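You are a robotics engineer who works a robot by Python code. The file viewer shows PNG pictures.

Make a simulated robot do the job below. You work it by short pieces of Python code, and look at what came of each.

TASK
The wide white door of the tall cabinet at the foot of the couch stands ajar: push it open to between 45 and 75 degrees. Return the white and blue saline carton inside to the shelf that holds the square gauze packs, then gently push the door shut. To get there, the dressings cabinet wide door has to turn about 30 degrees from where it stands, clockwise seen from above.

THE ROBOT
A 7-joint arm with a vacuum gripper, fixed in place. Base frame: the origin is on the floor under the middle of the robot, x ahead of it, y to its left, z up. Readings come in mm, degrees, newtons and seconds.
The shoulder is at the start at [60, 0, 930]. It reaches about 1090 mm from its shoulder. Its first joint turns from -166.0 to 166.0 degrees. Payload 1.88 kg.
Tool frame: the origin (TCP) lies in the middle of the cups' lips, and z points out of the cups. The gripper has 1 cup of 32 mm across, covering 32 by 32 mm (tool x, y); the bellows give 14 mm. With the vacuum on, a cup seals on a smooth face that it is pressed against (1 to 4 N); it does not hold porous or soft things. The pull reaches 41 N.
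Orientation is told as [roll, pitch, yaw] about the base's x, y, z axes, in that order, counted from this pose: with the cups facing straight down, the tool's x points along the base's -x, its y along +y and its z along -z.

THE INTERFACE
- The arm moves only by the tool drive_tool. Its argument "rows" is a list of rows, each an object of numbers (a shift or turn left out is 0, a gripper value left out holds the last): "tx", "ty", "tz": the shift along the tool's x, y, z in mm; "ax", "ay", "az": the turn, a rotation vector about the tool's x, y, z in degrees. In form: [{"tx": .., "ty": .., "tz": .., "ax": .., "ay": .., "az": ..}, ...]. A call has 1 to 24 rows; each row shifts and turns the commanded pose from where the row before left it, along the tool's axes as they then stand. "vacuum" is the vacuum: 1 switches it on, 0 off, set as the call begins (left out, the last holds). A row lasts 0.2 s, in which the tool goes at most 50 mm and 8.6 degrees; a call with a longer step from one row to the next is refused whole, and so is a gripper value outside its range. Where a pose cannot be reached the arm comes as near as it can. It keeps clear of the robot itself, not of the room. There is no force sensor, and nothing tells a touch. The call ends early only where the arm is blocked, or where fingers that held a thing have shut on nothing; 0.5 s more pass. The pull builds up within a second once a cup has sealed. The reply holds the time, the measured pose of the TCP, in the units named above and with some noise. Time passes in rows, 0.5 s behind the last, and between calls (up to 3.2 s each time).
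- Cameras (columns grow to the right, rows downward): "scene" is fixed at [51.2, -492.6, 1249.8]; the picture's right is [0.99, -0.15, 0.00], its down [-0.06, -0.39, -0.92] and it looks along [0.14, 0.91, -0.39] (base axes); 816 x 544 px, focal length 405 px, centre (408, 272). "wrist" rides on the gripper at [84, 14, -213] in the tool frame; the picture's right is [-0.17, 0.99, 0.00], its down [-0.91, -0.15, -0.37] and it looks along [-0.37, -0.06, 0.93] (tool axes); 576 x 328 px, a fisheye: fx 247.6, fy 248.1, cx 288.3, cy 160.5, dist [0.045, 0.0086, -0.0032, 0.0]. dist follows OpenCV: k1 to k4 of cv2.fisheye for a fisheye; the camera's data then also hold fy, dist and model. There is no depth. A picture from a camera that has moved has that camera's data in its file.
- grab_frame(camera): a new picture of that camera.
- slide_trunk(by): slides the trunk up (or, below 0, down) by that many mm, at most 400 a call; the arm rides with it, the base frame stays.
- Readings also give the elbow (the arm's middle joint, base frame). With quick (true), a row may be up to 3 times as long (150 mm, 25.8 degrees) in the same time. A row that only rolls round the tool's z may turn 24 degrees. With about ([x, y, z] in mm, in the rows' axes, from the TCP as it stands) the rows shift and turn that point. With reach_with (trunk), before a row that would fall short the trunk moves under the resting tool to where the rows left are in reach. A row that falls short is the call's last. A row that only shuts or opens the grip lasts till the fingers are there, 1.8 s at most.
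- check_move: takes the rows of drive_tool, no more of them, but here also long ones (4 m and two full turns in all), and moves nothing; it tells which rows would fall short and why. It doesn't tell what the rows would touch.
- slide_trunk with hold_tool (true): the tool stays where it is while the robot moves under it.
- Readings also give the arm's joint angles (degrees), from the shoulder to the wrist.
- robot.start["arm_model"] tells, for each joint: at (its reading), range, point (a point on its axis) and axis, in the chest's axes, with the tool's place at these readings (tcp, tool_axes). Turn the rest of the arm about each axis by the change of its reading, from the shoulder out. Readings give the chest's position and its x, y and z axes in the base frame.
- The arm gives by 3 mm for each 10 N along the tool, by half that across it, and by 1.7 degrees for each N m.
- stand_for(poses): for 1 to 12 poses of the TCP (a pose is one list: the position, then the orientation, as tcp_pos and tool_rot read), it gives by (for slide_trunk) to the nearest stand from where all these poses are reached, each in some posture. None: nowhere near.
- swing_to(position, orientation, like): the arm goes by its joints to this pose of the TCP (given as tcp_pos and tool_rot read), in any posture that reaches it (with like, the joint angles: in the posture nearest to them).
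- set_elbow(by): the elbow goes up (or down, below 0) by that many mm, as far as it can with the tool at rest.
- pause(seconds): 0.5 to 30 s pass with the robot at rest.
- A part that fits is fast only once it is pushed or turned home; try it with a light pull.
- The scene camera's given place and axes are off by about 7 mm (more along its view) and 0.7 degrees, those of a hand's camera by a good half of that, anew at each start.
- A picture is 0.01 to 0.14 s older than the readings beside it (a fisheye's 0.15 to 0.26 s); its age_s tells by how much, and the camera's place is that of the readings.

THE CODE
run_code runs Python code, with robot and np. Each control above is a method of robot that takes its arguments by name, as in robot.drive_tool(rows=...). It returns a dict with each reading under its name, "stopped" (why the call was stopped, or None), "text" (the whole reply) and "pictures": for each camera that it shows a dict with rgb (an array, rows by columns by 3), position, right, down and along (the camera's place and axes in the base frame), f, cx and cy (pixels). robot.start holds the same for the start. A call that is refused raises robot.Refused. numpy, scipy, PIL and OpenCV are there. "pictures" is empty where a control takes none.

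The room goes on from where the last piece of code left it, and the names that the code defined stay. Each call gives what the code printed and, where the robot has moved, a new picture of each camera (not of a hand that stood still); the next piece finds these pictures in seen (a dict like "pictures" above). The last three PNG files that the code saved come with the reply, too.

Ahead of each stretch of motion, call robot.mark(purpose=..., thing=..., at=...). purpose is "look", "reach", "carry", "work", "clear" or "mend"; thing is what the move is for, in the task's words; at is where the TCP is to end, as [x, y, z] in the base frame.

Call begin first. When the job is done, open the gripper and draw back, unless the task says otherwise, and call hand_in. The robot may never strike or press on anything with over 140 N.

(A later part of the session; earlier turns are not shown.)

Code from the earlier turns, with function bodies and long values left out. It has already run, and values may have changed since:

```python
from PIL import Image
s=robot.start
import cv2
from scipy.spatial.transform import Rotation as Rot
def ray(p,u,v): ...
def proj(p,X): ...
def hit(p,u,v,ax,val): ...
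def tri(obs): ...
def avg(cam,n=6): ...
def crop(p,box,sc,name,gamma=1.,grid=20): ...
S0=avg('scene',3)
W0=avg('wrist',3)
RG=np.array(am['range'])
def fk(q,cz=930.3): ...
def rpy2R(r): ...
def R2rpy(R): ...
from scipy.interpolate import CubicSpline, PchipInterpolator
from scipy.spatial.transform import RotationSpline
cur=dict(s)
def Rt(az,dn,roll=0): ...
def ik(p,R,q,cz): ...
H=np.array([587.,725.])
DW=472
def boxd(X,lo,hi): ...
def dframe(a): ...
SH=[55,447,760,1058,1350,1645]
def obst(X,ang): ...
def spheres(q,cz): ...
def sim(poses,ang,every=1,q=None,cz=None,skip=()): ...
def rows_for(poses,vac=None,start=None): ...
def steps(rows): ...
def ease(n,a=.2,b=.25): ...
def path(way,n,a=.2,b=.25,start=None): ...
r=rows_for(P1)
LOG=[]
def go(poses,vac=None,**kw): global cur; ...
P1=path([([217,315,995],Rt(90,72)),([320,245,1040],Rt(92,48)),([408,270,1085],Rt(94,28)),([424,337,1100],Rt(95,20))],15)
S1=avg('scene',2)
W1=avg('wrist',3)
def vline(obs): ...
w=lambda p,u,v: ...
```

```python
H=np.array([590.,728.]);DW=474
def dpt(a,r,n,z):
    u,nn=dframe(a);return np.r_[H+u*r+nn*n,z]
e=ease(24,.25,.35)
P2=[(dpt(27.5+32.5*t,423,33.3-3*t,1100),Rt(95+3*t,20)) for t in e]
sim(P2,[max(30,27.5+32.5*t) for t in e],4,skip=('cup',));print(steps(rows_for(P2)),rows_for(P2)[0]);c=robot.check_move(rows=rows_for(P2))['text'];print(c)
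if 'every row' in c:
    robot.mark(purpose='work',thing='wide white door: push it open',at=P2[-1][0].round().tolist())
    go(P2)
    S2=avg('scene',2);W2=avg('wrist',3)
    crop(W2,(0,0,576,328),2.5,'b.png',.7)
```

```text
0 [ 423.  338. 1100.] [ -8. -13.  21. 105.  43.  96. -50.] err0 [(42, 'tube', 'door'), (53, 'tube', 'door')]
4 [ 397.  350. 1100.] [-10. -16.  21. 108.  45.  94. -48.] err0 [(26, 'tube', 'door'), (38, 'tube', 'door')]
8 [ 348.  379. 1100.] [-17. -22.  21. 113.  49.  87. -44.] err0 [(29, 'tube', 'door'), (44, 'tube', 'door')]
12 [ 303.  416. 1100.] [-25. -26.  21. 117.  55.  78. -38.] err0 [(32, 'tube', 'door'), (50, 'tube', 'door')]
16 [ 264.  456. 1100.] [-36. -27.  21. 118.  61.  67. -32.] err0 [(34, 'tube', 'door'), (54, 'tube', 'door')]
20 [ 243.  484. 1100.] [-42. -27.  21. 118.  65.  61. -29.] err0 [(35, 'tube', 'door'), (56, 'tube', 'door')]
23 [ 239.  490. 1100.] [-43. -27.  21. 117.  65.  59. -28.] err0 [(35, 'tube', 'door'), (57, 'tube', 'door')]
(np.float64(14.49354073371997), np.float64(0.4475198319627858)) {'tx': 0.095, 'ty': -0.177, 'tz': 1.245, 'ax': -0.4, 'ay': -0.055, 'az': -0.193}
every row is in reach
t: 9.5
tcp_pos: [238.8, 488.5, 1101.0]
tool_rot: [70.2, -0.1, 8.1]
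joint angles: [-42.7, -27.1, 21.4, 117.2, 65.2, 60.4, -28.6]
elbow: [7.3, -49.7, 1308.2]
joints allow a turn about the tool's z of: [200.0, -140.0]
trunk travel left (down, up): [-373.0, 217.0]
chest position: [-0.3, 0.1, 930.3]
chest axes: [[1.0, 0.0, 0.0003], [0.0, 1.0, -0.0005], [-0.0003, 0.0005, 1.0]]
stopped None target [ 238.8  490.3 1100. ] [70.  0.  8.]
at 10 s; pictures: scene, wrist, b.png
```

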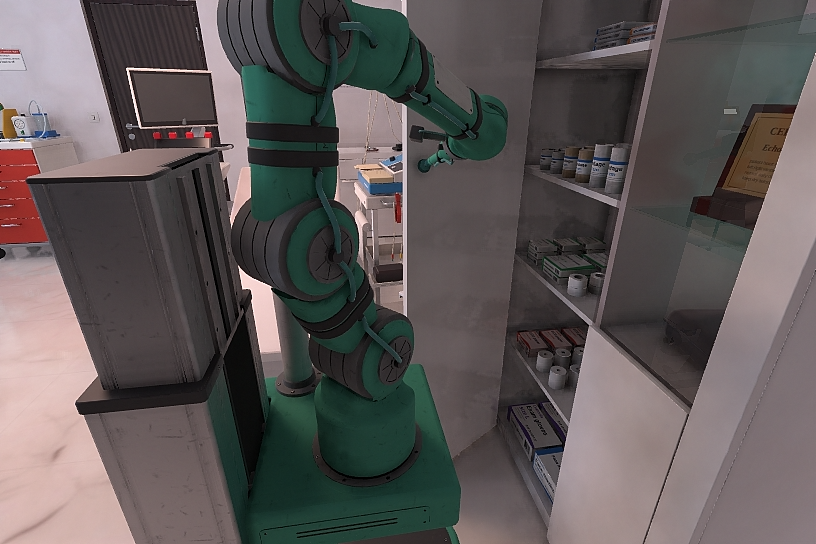

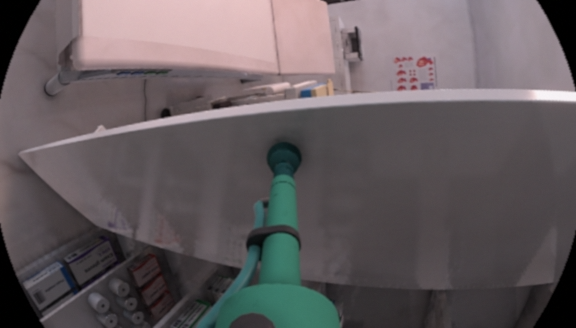

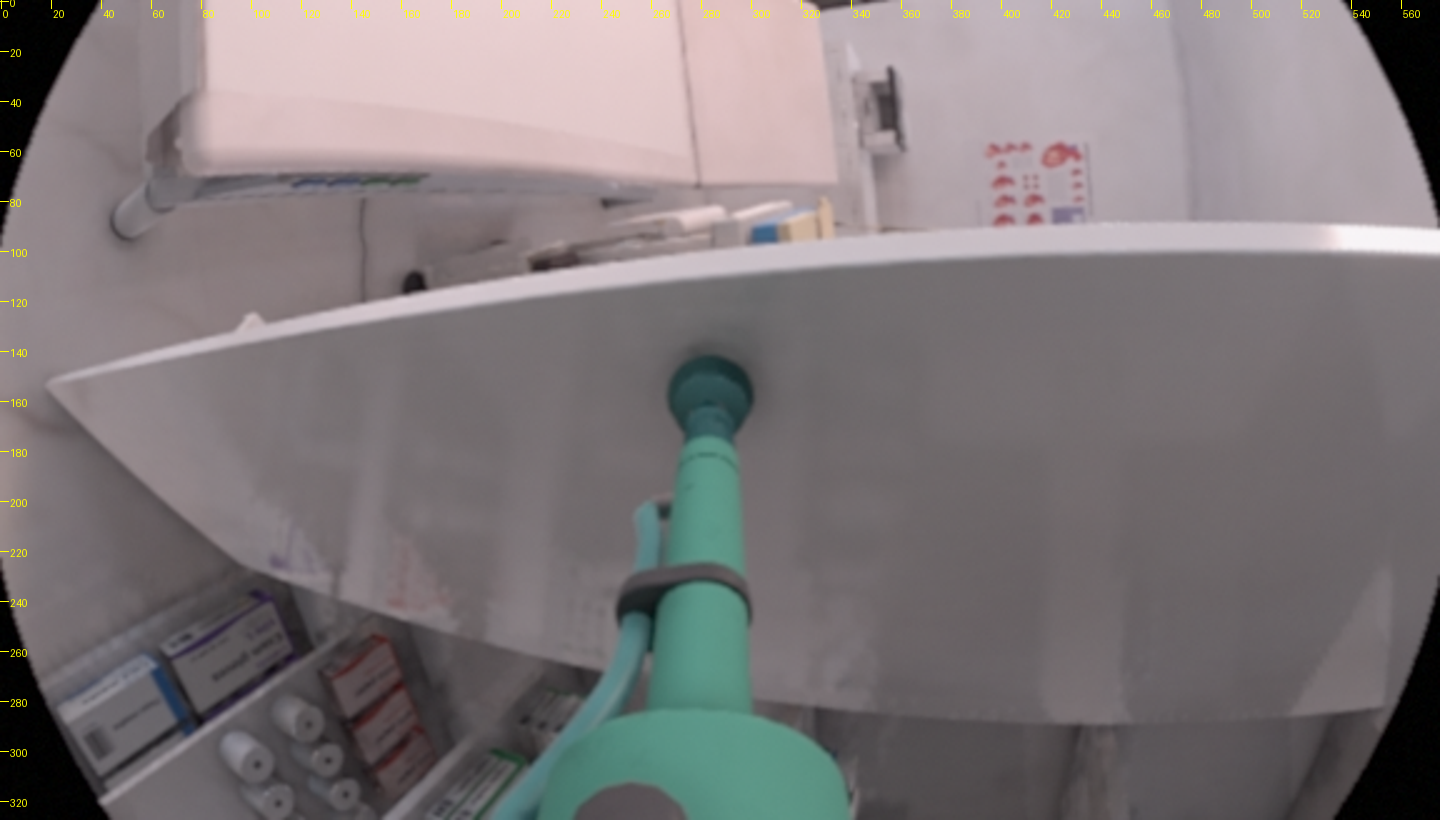

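```python
crop(S2,(380,120,540,320),5,'a.png',.7,10)
X,res=vline([w(W2,720,250),w(W2,1100,226),w(W2,400,297),(S2,402.3,200)]);print(X,res,np.degrees(np.arctan2(H[0]-X[0],H[1]-X[1])),np.linalg.norm(X-H))
def jpath(qe,n,a=.25,b=.3):
    q0=np.array(cur['joint angles']);cz=cur['chest position'][2]
    p0,Rr,_=fk(q0,cz);dp=np.array(cur['tcp_pos'])-p0;dR=Rr.T@rpy2R(cur['tool_rot'])
    out=[]
    for t in ease(n,a,b):
        p,R,_=fk(q0+(qe-q0)*t,cz);out.append((p+dp,R@dR))
    return out
qe,er=ik(np.array([520,380,1095.]),Rt(20,22),[-54,-20,21,110,100,-40,-10],930.3);print(qe,er)
P3=jpath(qe,14);sim(P3,60);print(steps(rows_for(P3)),robot.check_move(rows=rows_for(P3))['text'])
```

```text
[184.6 475.8] [-0.   0.8 -0.7 -0. ] 58.10887376884702 477.44533202969365
[-55.8 -22.1  24.3 109.  108.1 -38.6  15.3] 0.2962501184926867
0 [ 244.  490. 1101.] [-43. -27.  21. 117.  66.  58. -28.] err0 [(8, 'cup', 'door'), (38, 'tube', 'door')]
1 [ 259.  495. 1099.] [-44. -27.  21. 117.  68.  54. -26.] err0 [(11, 'cup', 'door'), (40, 'tube', 'door')]
2 [ 285.  500. 1098.] [-45. -26.  21. 116.  71.  47. -23.] err0 [(19, 'cup', 'door'), (47, 'tube', 'door')]
3 [ 321.  504. 1097.] [-46. -26.  21. 116.  75.  38. -19.] err0 [(33, 'cup', 'door'), (58, 'tube', 'door')]
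4 [ 356.  503. 1097.] [-47. -25.  22. 115.  79.  28. -15.] err0 [(50, 'cup', 'door'), (73, 'tube', 'door')]
5 [ 389.  497. 1096.] [-49. -24.  22. 114.  84.  18. -10.] err0 [(71, 'cup', 'door'), (91, 'tube', 'door')]
6 [ 420.  487. 1096.] [-50. -24.  22. 114.  88.   9.  -6.] err0 [(94, 'cam', 'door'), (94, 'cup', 'door')]
7 [ 449.  472. 1096.] [-51. -24.  23. 112.  93.  -1.  -2.] err0 [(91, 'cam', 'door'), (120, 'cup', 'door')]
8 [ 473.  453. 1095.] [-52. -24.  24. 111.  97. -11.   2.] err0 [(91, 'cam', 'door'), (132, 'cup', 'sh1058')]
9 [ 493.  431. 1094.] [-54. -23.  24. 110. 101. -20.   7.] err0 [(92, 'cam', 'door'), (113, 'cup', 'sh1058')]
10 [ 507.  410. 1094.] [-55. -23.  24. 110. 104. -29.  10.] err0 [(93, 'cam', 'door'), (100, 'cup', 'sh1058')]
11 [ 514.  394. 1093.] [-55. -22.  24. 109. 107. -34.  13.] err0 [(93, 'cup', 'sh1058'), (95, 'cam', 'door')]
12 [ 518.  384. 1093.] [-56. -22.  24. 109. 108. -38.  15.] err0 [(90, 'cup', 'sh1058'), (97, 'cam', 'door')]
13 [ 519.  381. 1093.] [-56. -22.  24. 109. 108. -39.  15.] err0 [(89, 'cup', 'sh1058'), (97, 'cam', 'door')]
(np.float64(36.07615993977186), np.float64(7.884856752027902)) every row is in reach
at 10 s; pictures: scene, wrist, a.png
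```

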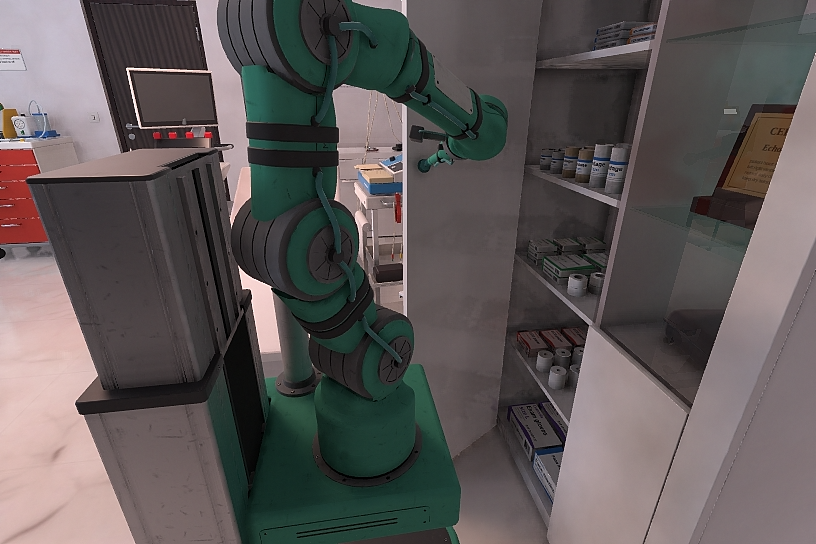

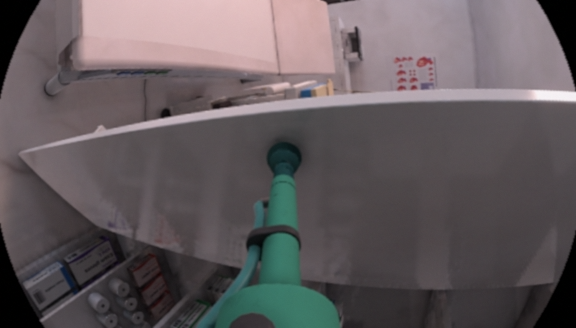

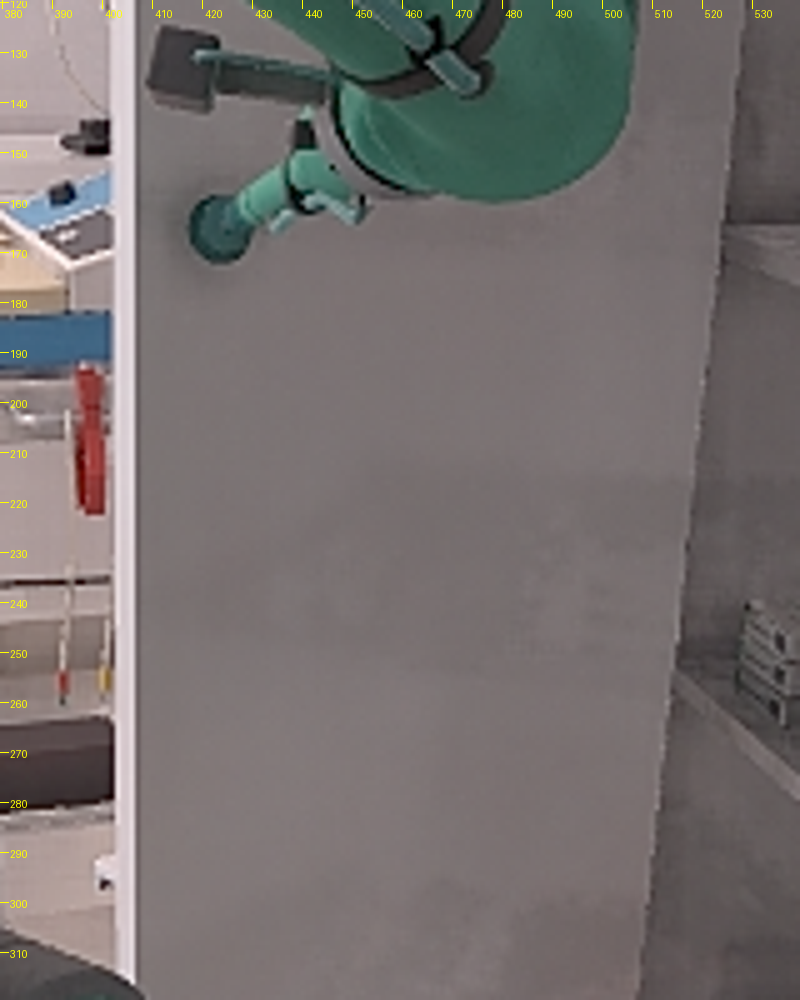

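```python
robot.mark(purpose='reach',thing='white and blue saline carton',at=P3[-1][0].round().tolist())
go(P3)
S3=avg('scene',2);W3=avg('wrist',5)
def up(p,name,sc=3,gamma=.65,box=(0,0,576,328)):
    crop(p,box,sc,name,gamma,0).rotate(90,expand=True).save(name)
crop(W3,(0,0,576,328),2.5,'b.png',.7);up(W3,'a.png',2.5)
```

```text
t: 12.8
tcp_pos: [520.2, 384.2, 1091.7]
tool_rot: [67.7, 0.3, -70.0]
joint angles: [-55.8, -24.5, 29.3, 106.0, 109.0, -38.4, 14.5]
elbow: [45.8, -23.5, 1306.4]
joints allow a turn about the tool's z of: [180.0, -190.0]
trunk travel left (down, up): [-373.0, 217.0]
chest position: [0.3, 0.4, 933.0]
chest axes: [[1.0, 0.0, 0.0002], [0.0, 1.0, -0.0007], [-0.0002, 0.0007, 1.0]]
stopped None target [ 519.   380.9 1093.2] [ 67.7  -0.1 -70.1]
at 13 s; pictures: scene, wrist, b.png, a.png
```

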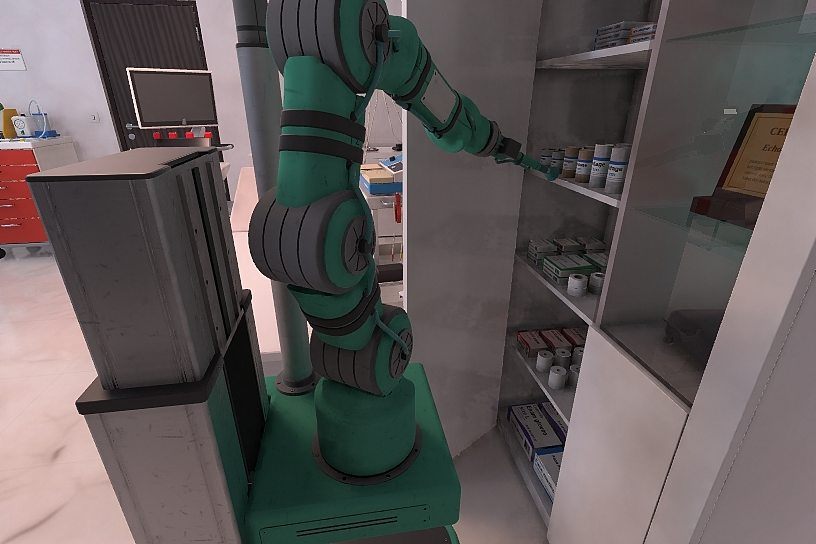

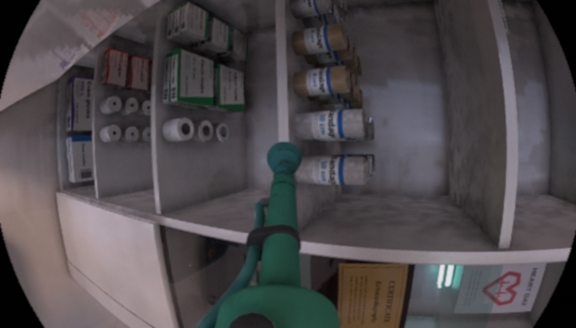

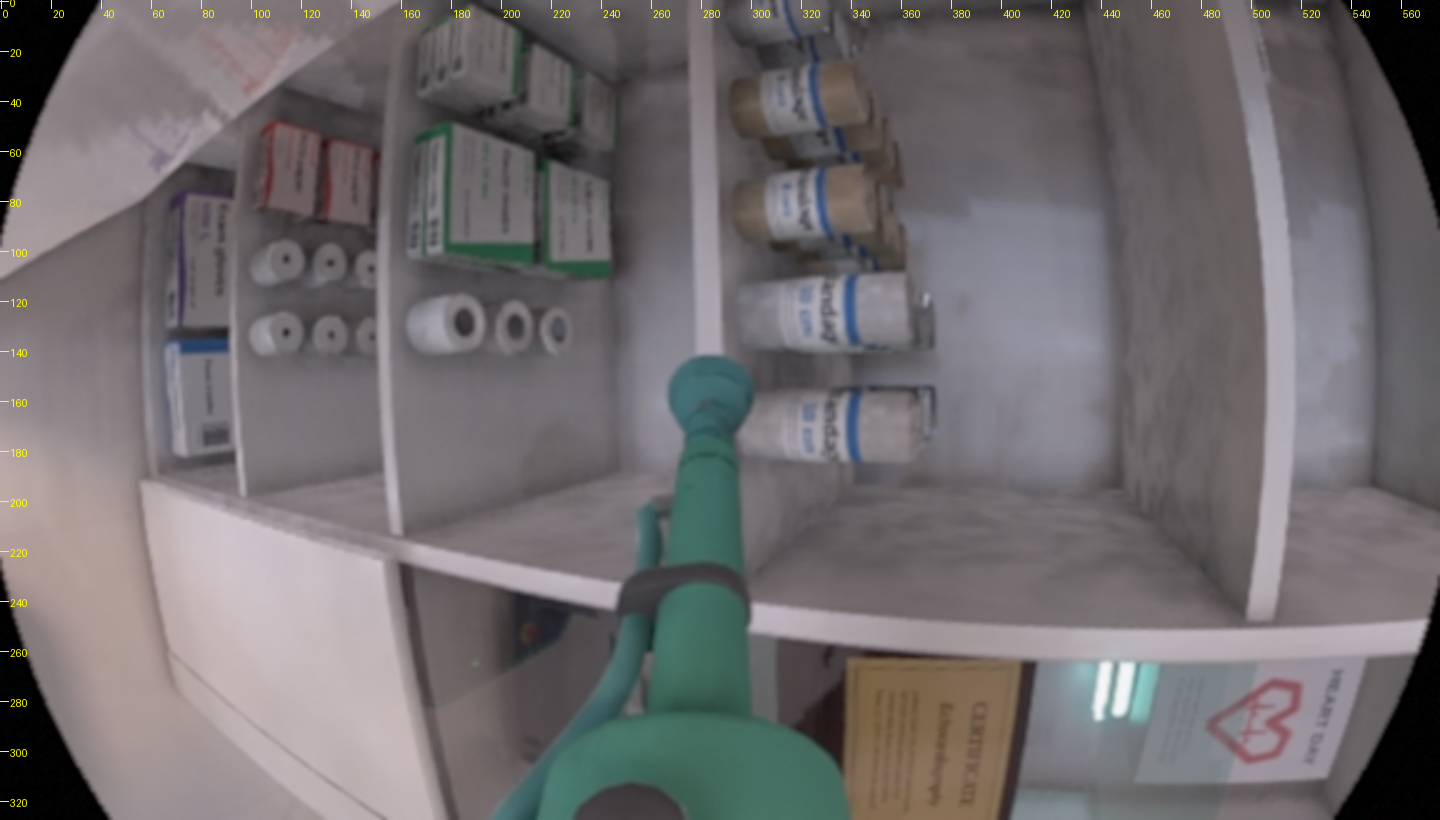

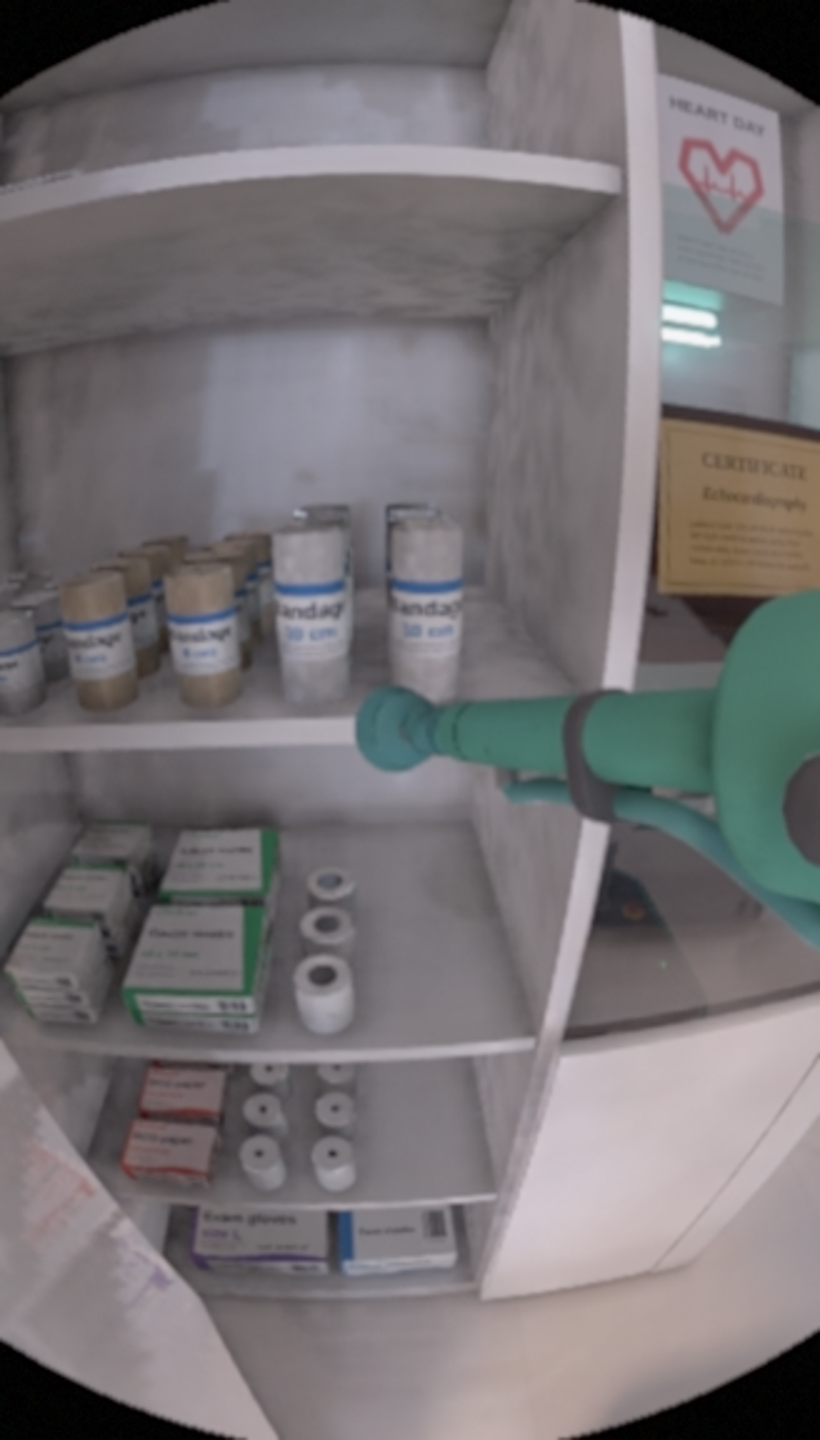

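```python
S3=avg('scene',12);W3=avg('wrist',12)
def rect(p,az,el,fov,name,size=(1000,800),gamma=.7,gain=1.):
    a,e=np.radians([az,el]);z=np.array([np.cos(a)*np.cos(e),np.sin(a)*np.cos(e),np.sin(e)]);x=np.array([np.sin(a),-np.cos(a),0]);y=np.cross(z,x)
    f=size[0]/2/np.tan(np.radians(fov/2));U,V=np.meshgrid(np.arange(size[0])-size[0]/2,np.arange(size[1])-size[1]/2)
    D=U[...,None]*x/f+V[...,None]*y/f+z;d=D@np.array([p['right'],p['down'],p['along']]).T
    if p.get('model')=='fisheye':
        r=np.hypot(d[...,0],d[...,1])+1e-12;t=np.arctan2(r,d[...,2]);k=p['dist'];td=t*(1+k[0]*t**2+k[1]*t**4+k[2]*t**6);mx=p['cx']+p['f']*td*d[...,0]/r;my=p['cy']+p['fy']*td*d[...,1]/r
    else: mx=p['cx']+p['f']*d[...,0]/d[...,2];my=p['cy']+p['f']*d[...,1]/d[...,2]
    im=cv2.remap(p['rgb'].astype(np.float32),mx.astype(np.float32),my.astype(np.float32),cv2.INTER_CUBIC)
    im=(255*np.clip(im*gain/255,0,1)**gamma).astype(np.uint8);Image.fromarray(im).save(name)
    return dict(position=p['position'],right=x,down=y,along=z,f=f,cx=size[0]/2,cy=size[1]/2,rgb=im)
A=rect(S3,57,6,16,'a.png',(1100,600),gain=1.8)
B=rect(W3,10,28,90,'b.png',(1200,600),gain=1.4)
C=rect(W3,8,-68,36,'c.png',(1000,800),gain=1.5)
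```

```text
at 13 s; pictures: a.png, b.png, c.png
```

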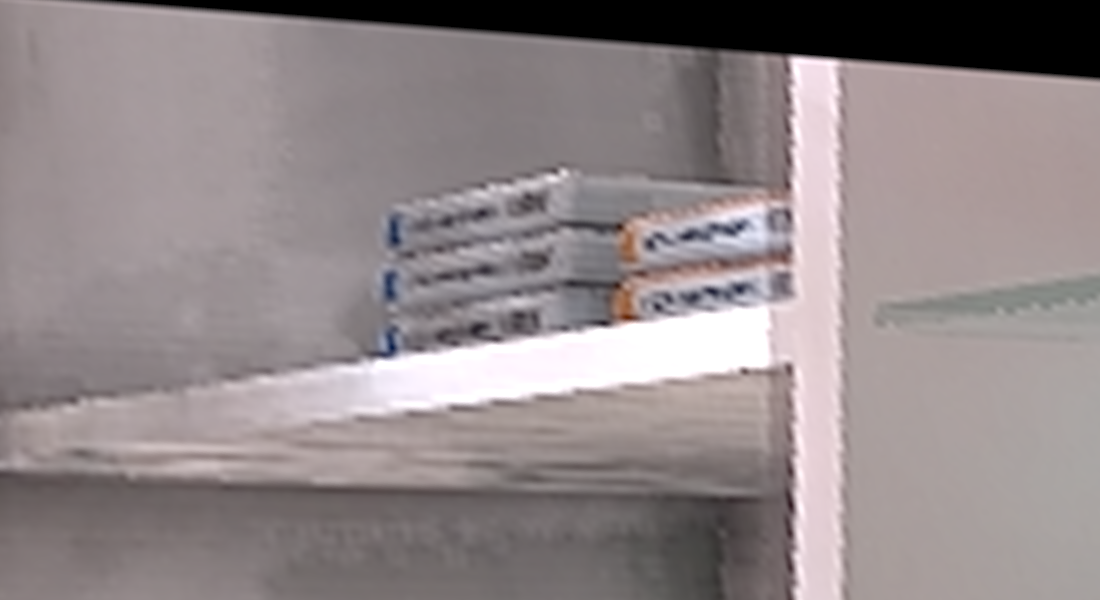

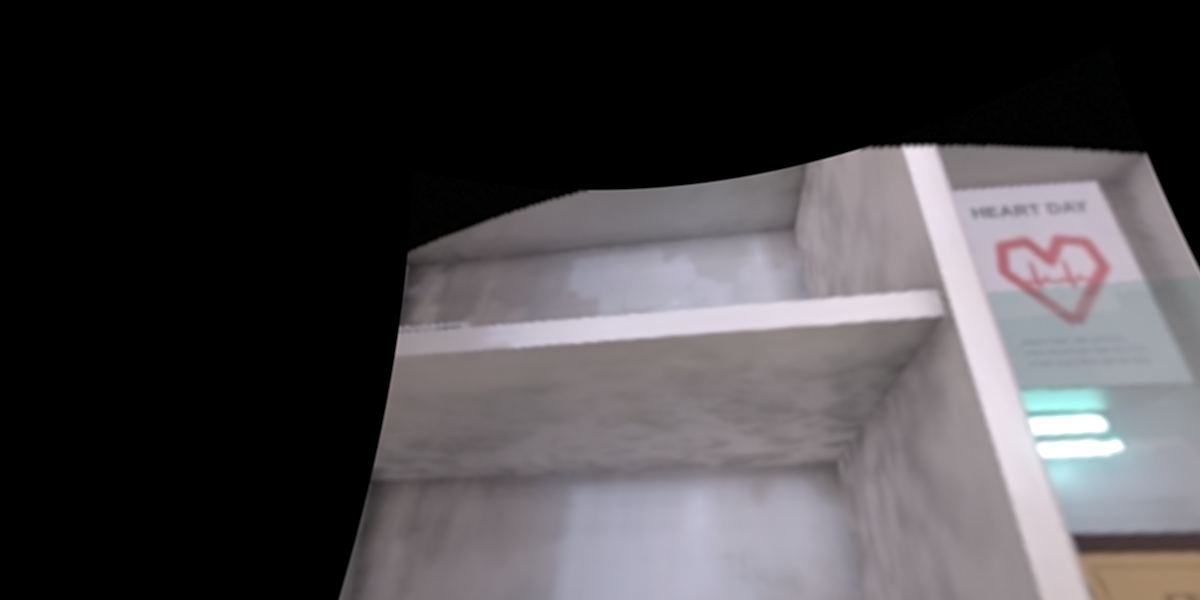

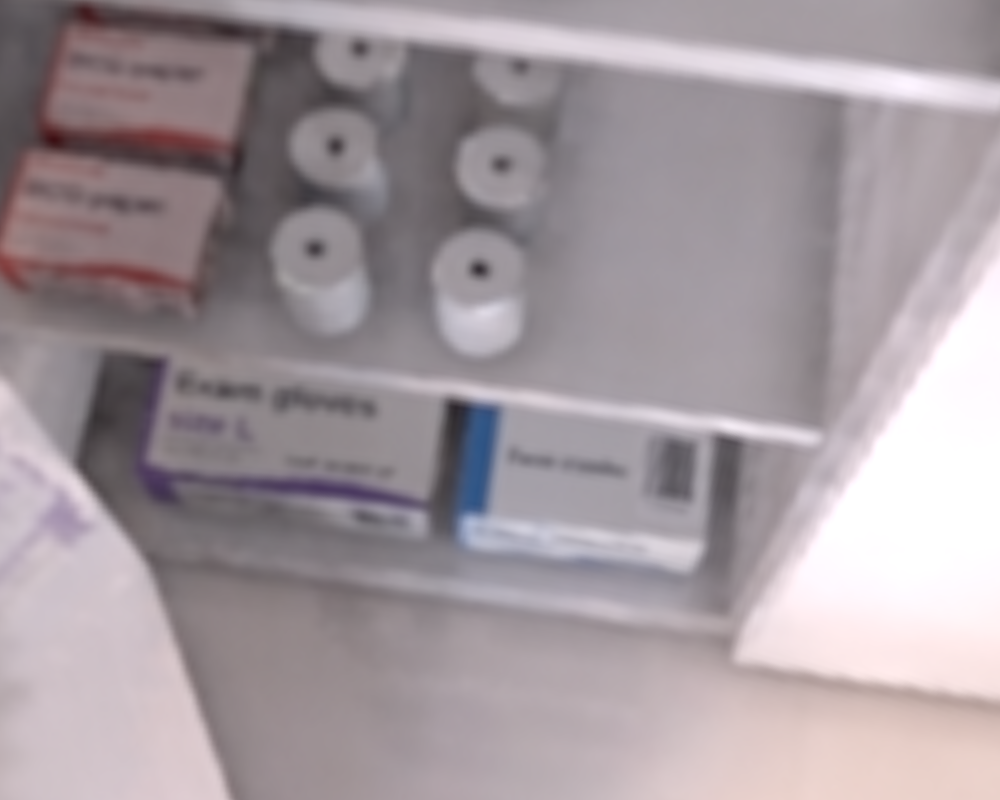

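```python
print('ceiling',hit(B,795,231,0,920),'shelf under',hit(B,835,463,0,920), 'front',hit(B,935,290,0,608),hit(B,940,316,0,608))
for az,dn,z in[(8,10,1430),(8,5,1420),(10,12,1420)]:
    P4=path([([535,350,z],Rt(az,dn))],10);sim(P4,58,3);print(steps(rows_for(P4)),robot.check_move(rows=rows_for(P4))['text'])
    q=sim(P4,58,99);sim([(np.array([690,320,1380.]),Rt(0,0))],58,q=q)
```

```text
ceiling [ 920.   273.1 1585.2] shelf under [ 920.   275.6 1318.5] front [ 608.   272.9 1336.8] [ 608.   274.1 1322. ]
0 [ 521.  383. 1103.] [-56. -24.  29. 105. 110. -40.  14.] err0 [(81, 'cam', 'door'), (92, 'cup', 'sh1058')]
3 [ 526.  371. 1222.] [-58. -21.  19.  98. 122. -50.   3.] err0 [(79, 'cam', 'door'), (89, 'wrist', 'door')]
6 [ 532.  358. 1352.] [-60. -15.  12.  85. 130. -62.  -4.] err0 [(70, 'cup', 'sh1350'), (77, 'cam', 'door')]
9 [ 535.  350. 1430.] [-60.  -9.   7.  74. 133. -69.  -9.] err0 [(73, 'wrist', 'door'), (77, 'cam', 'door')]
(np.float64(43.63456000694862), np.float64(2.2039441916709235)) every row is in reach
0 [ 521.  383. 1103.] [-56. -24.  29. 105. 110. -40.  14.] err0 [(81, 'cam', 'door'), (92, 'cup', 'sh1058')]
9 [ 535.  350. 1430.] [-60.  -9.   7.  74. 133. -69.  -9.] err0 [(73, 'wrist', 'door'), (77, 'cam', 'door')]
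0 [ 690.  320. 1380.] [-45.  -2.  15.  73. 107. -52.   9.] err0 [(7, 'tube', 'sh1350'), (14, 'cup', 'sh1350')]
0 [ 521.  383. 1102.] [-56. -24.  29. 105. 110. -40.  14.] err0 [(81, 'cam', 'door'), (91, 'cup', 'sh1058')]
3 [ 526.  371. 1218.] [-58. -22.  22.  99. 117. -50.   8.] err0 [(78, 'cam', 'door'), (89, 'wrist', 'door')]
6 [ 532.  358. 1344.] [-60. -18.  15.  88. 121. -60.   2.] err0 [(70, 'cup', 'sh1350'), (76, 'cam', 'door')]
9 [ 535.  350. 1420.] [-61. -13.  11.  79. 123. -65.  -1.] err0 [(73, 'wrist', 'door'), (75, 'cam', 'door')]
(np.float64(42.36035450748731), np.float64(2.6997823986388236)) every row is in reach
0 [ 521.  383. 1102.] [-56. -24.  29. 105. 110. -40.  14.] err0 [(81, 'cam', 'door'), (91, 'cup', 'sh1058')]
9 [ 535.  350. 1420.] [-61. -13.  11.  79. 123. -65.  -1.] err0 [(73, 'wrist', 'door'), (75, 'cam', 'door')]
0 [ 690.  320. 1380.] [-45.  -2.  16.  73. 108. -52.   9.] err0 [(7, 'tube', 'sh1350'), (14, 'cup', 'sh1350')]
0 [ 521.  383. 1102.] [-56. -24.  28. 105. 110. -39.  14.] err0 [(81, 'cam', 'door'), (91, 'cup', 'sh1058')]
3 [ 526.  371. 1218.] [-57. -21.  19.  98. 123. -49.   2.] err0 [(82, 'cam', 'door'), (93, 'wrist', 'door')]
6 [ 532.  358. 1344.] [-58. -15.  11.  86. 132. -60.  -8.] err0 [(70, 'cup', 'sh1350'), (82, 'cam', 'door')]
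9 [ 535.  350. 1420.] [-59.  -9.   6.  75. 136. -67. -13.] err0 [(83, 'cam', 'door'), (84, 'wrist', 'door')]
(np.float64(42.36033073525277), np.float64(1.842457326507184)) every row is in reach
0 [ 521.  383. 1102.] [-56. -24.  28. 105. 110. -39.  14.] err0 [(81, 'cam', 'door'), (91, 'cup', 'sh1058')]
9 [ 535.  350. 1420.] [-59.  -9.   6.  75. 136. -67. -13.] err0 [(83, 'cam', 'door'), (84, 'wrist', 'door')]
0 [ 690.  320. 1380.] [-45.  -2.  14.  74. 107. -52.   9.] err0 [(7, 'tube', 'sh1350'), (14, 'cup', 'sh1350')]
at 13 s; pictures: scene, wrist
```

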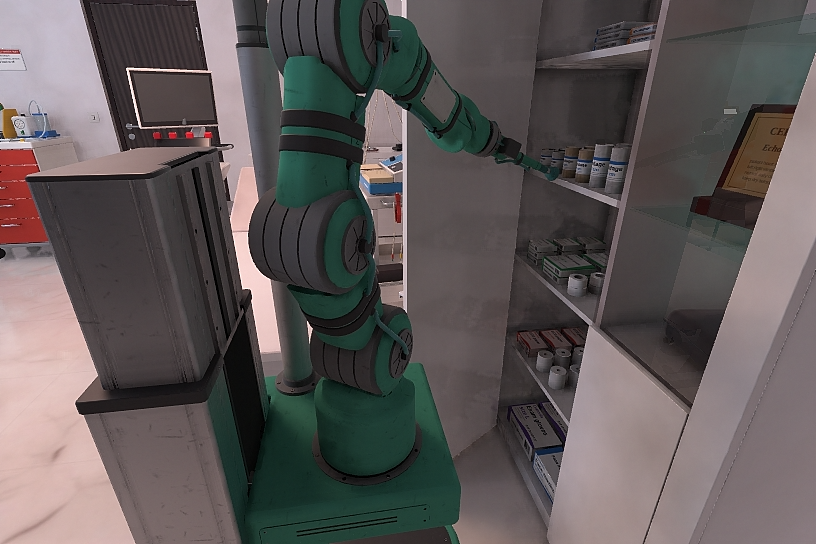

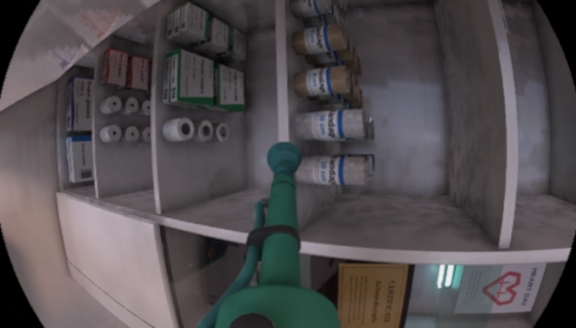

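```python
P4=path([([545,345,1455],Rt(6,3))],11)
sim(P4,58,5)
robot.mark(purpose='look',thing='white and blue saline carton',at=[545,345,1455])
go(P4)
S4=avg('scene',2);W4=avg('wrist',8)
up(W4,'a.png',2.5);B4=rect(W4,0,-10,70,'b.png',(1200,800),gain=1.3)
```

```text
0 [ 521.  383. 1101.] [-56. -24.  29. 105. 110. -40.  14.] err0 [(81, 'cam', 'door'), (91, 'cup', 'sh1058')]
5 [ 534.  362. 1300.] [-59. -19.  17.  92. 120. -56.   4.] err0 [(72, 'cup', 'sh1350'), (78, 'cam', 'door')]
10 [ 545.  345. 1455.] [-60. -10.   9.  74. 123. -67.  -3.] err0 [(70, 'wrist', 'door'), (79, 'cam', 'door')]
t: 15.3
tcp_pos: [546.0, 345.3, 1455.1]
tool_rot: [86.9, -0.2, -84.3]
joint angles: [-59.9, -8.7, 8.3, 73.5, 123.7, -67.0, -4.4]
elbow: [66.6, 8.6, 1324.3]
joints allow a turn about the tool's z of: [180.0, -160.0]
trunk travel left (down, up): [-373.0, 217.0]
chest position: [-0.3, -0.2, 929.3]
chest axes: [[1.0, 0.0, 0.0002], [0.0, 1.0, -0.0007], [-0.0002, 0.0007, 1.0]]
stopped None target [ 545.  345. 1455.] [ 87.   0. -84.]
at 15 s; pictures: scene, wrist, a.png, b.png
```

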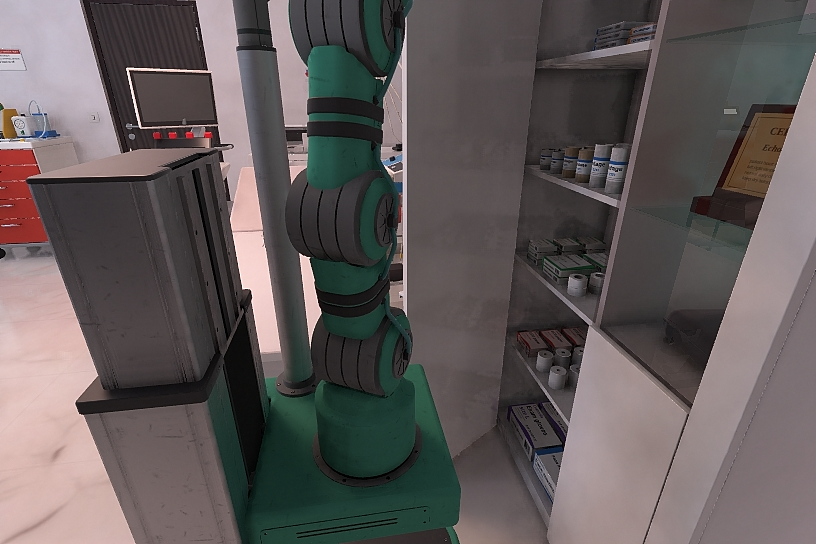

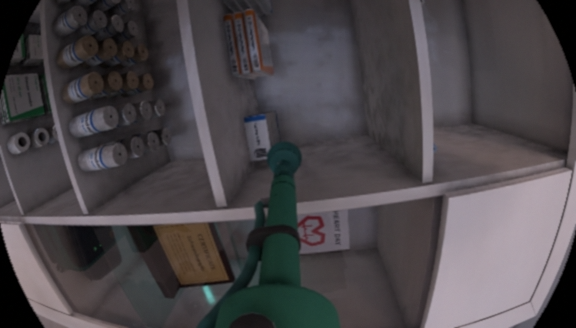

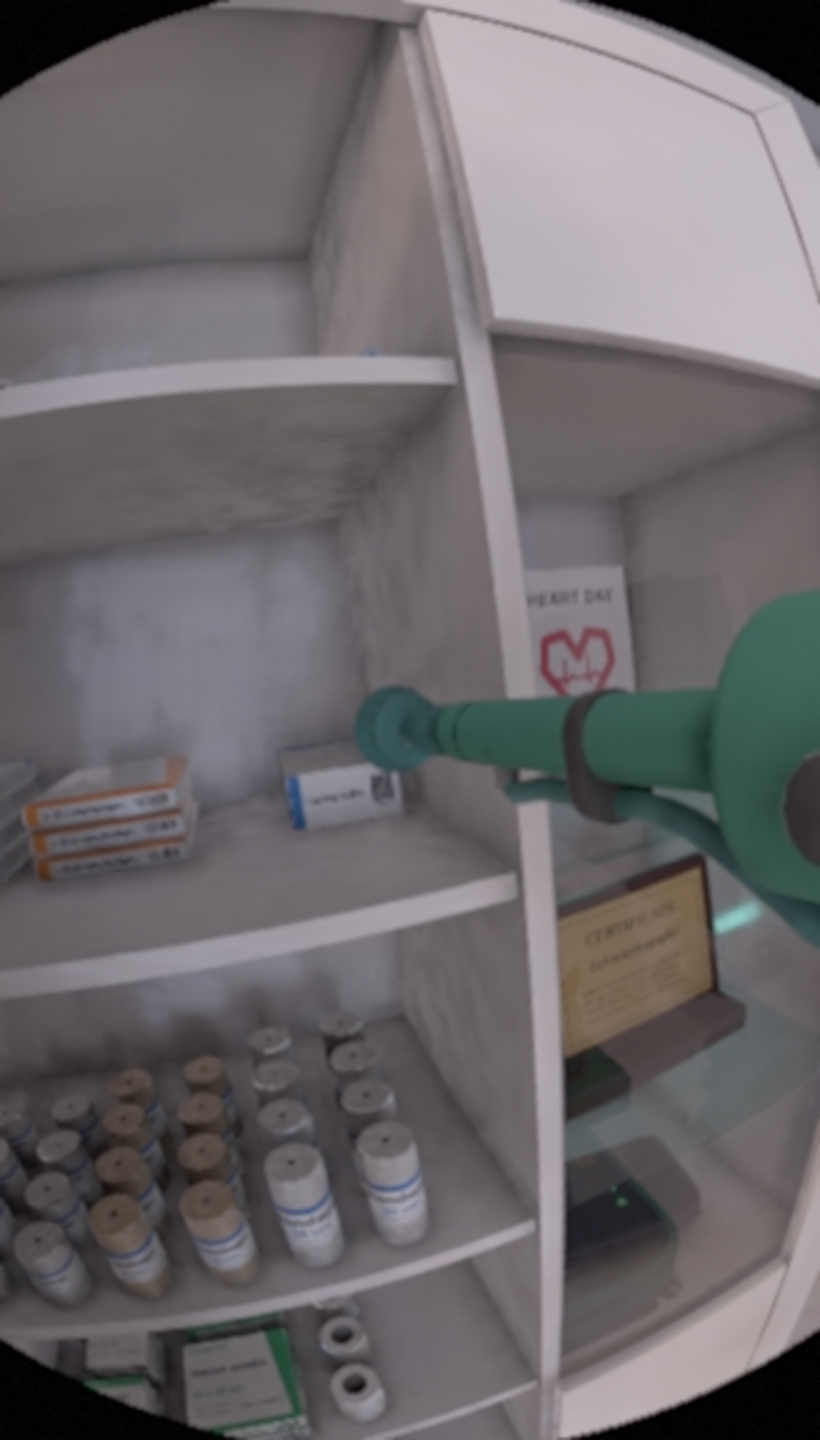

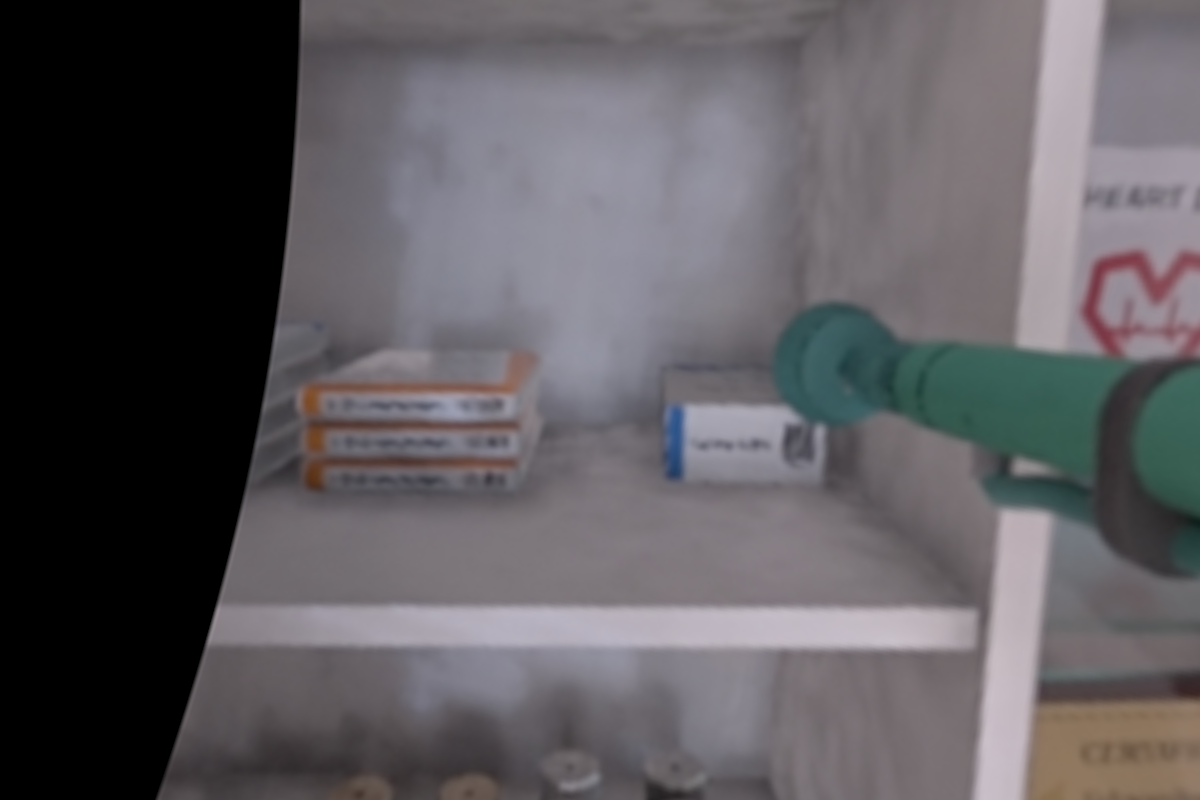

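```python
def avg(cam,n=6):
    ps=[robot.grab_frame(camera=cam)['pictures'][cam] for _ in range(n)]
    p=dict(ps[-1])
    for k in('rgb','position','right','down','along'):p[k]=np.mean([np.array(q[k],float) for q in ps],0)
    p['sd']=(np.std([q['position'] for q in ps],0),np.degrees(np.std([q['along'] for q in ps],0))*100);return p
W4=avg('wrist',16);print(W4['position'],W4['sd'])
crop(W4,(200,90,320,230),8,'a.png',.7,10)
crop(W4,(0,130,130,260),8,'b.png',.7,10)
crop(W4,(340,110,470,240),8,'c.png',.7,10)
```

```text
[ 325.6  407.9 1481.3] (array([0., 0., 0.]), array([0., 0., 0.]))
at 15 s; pictures: a.png, b.png, c.png
```

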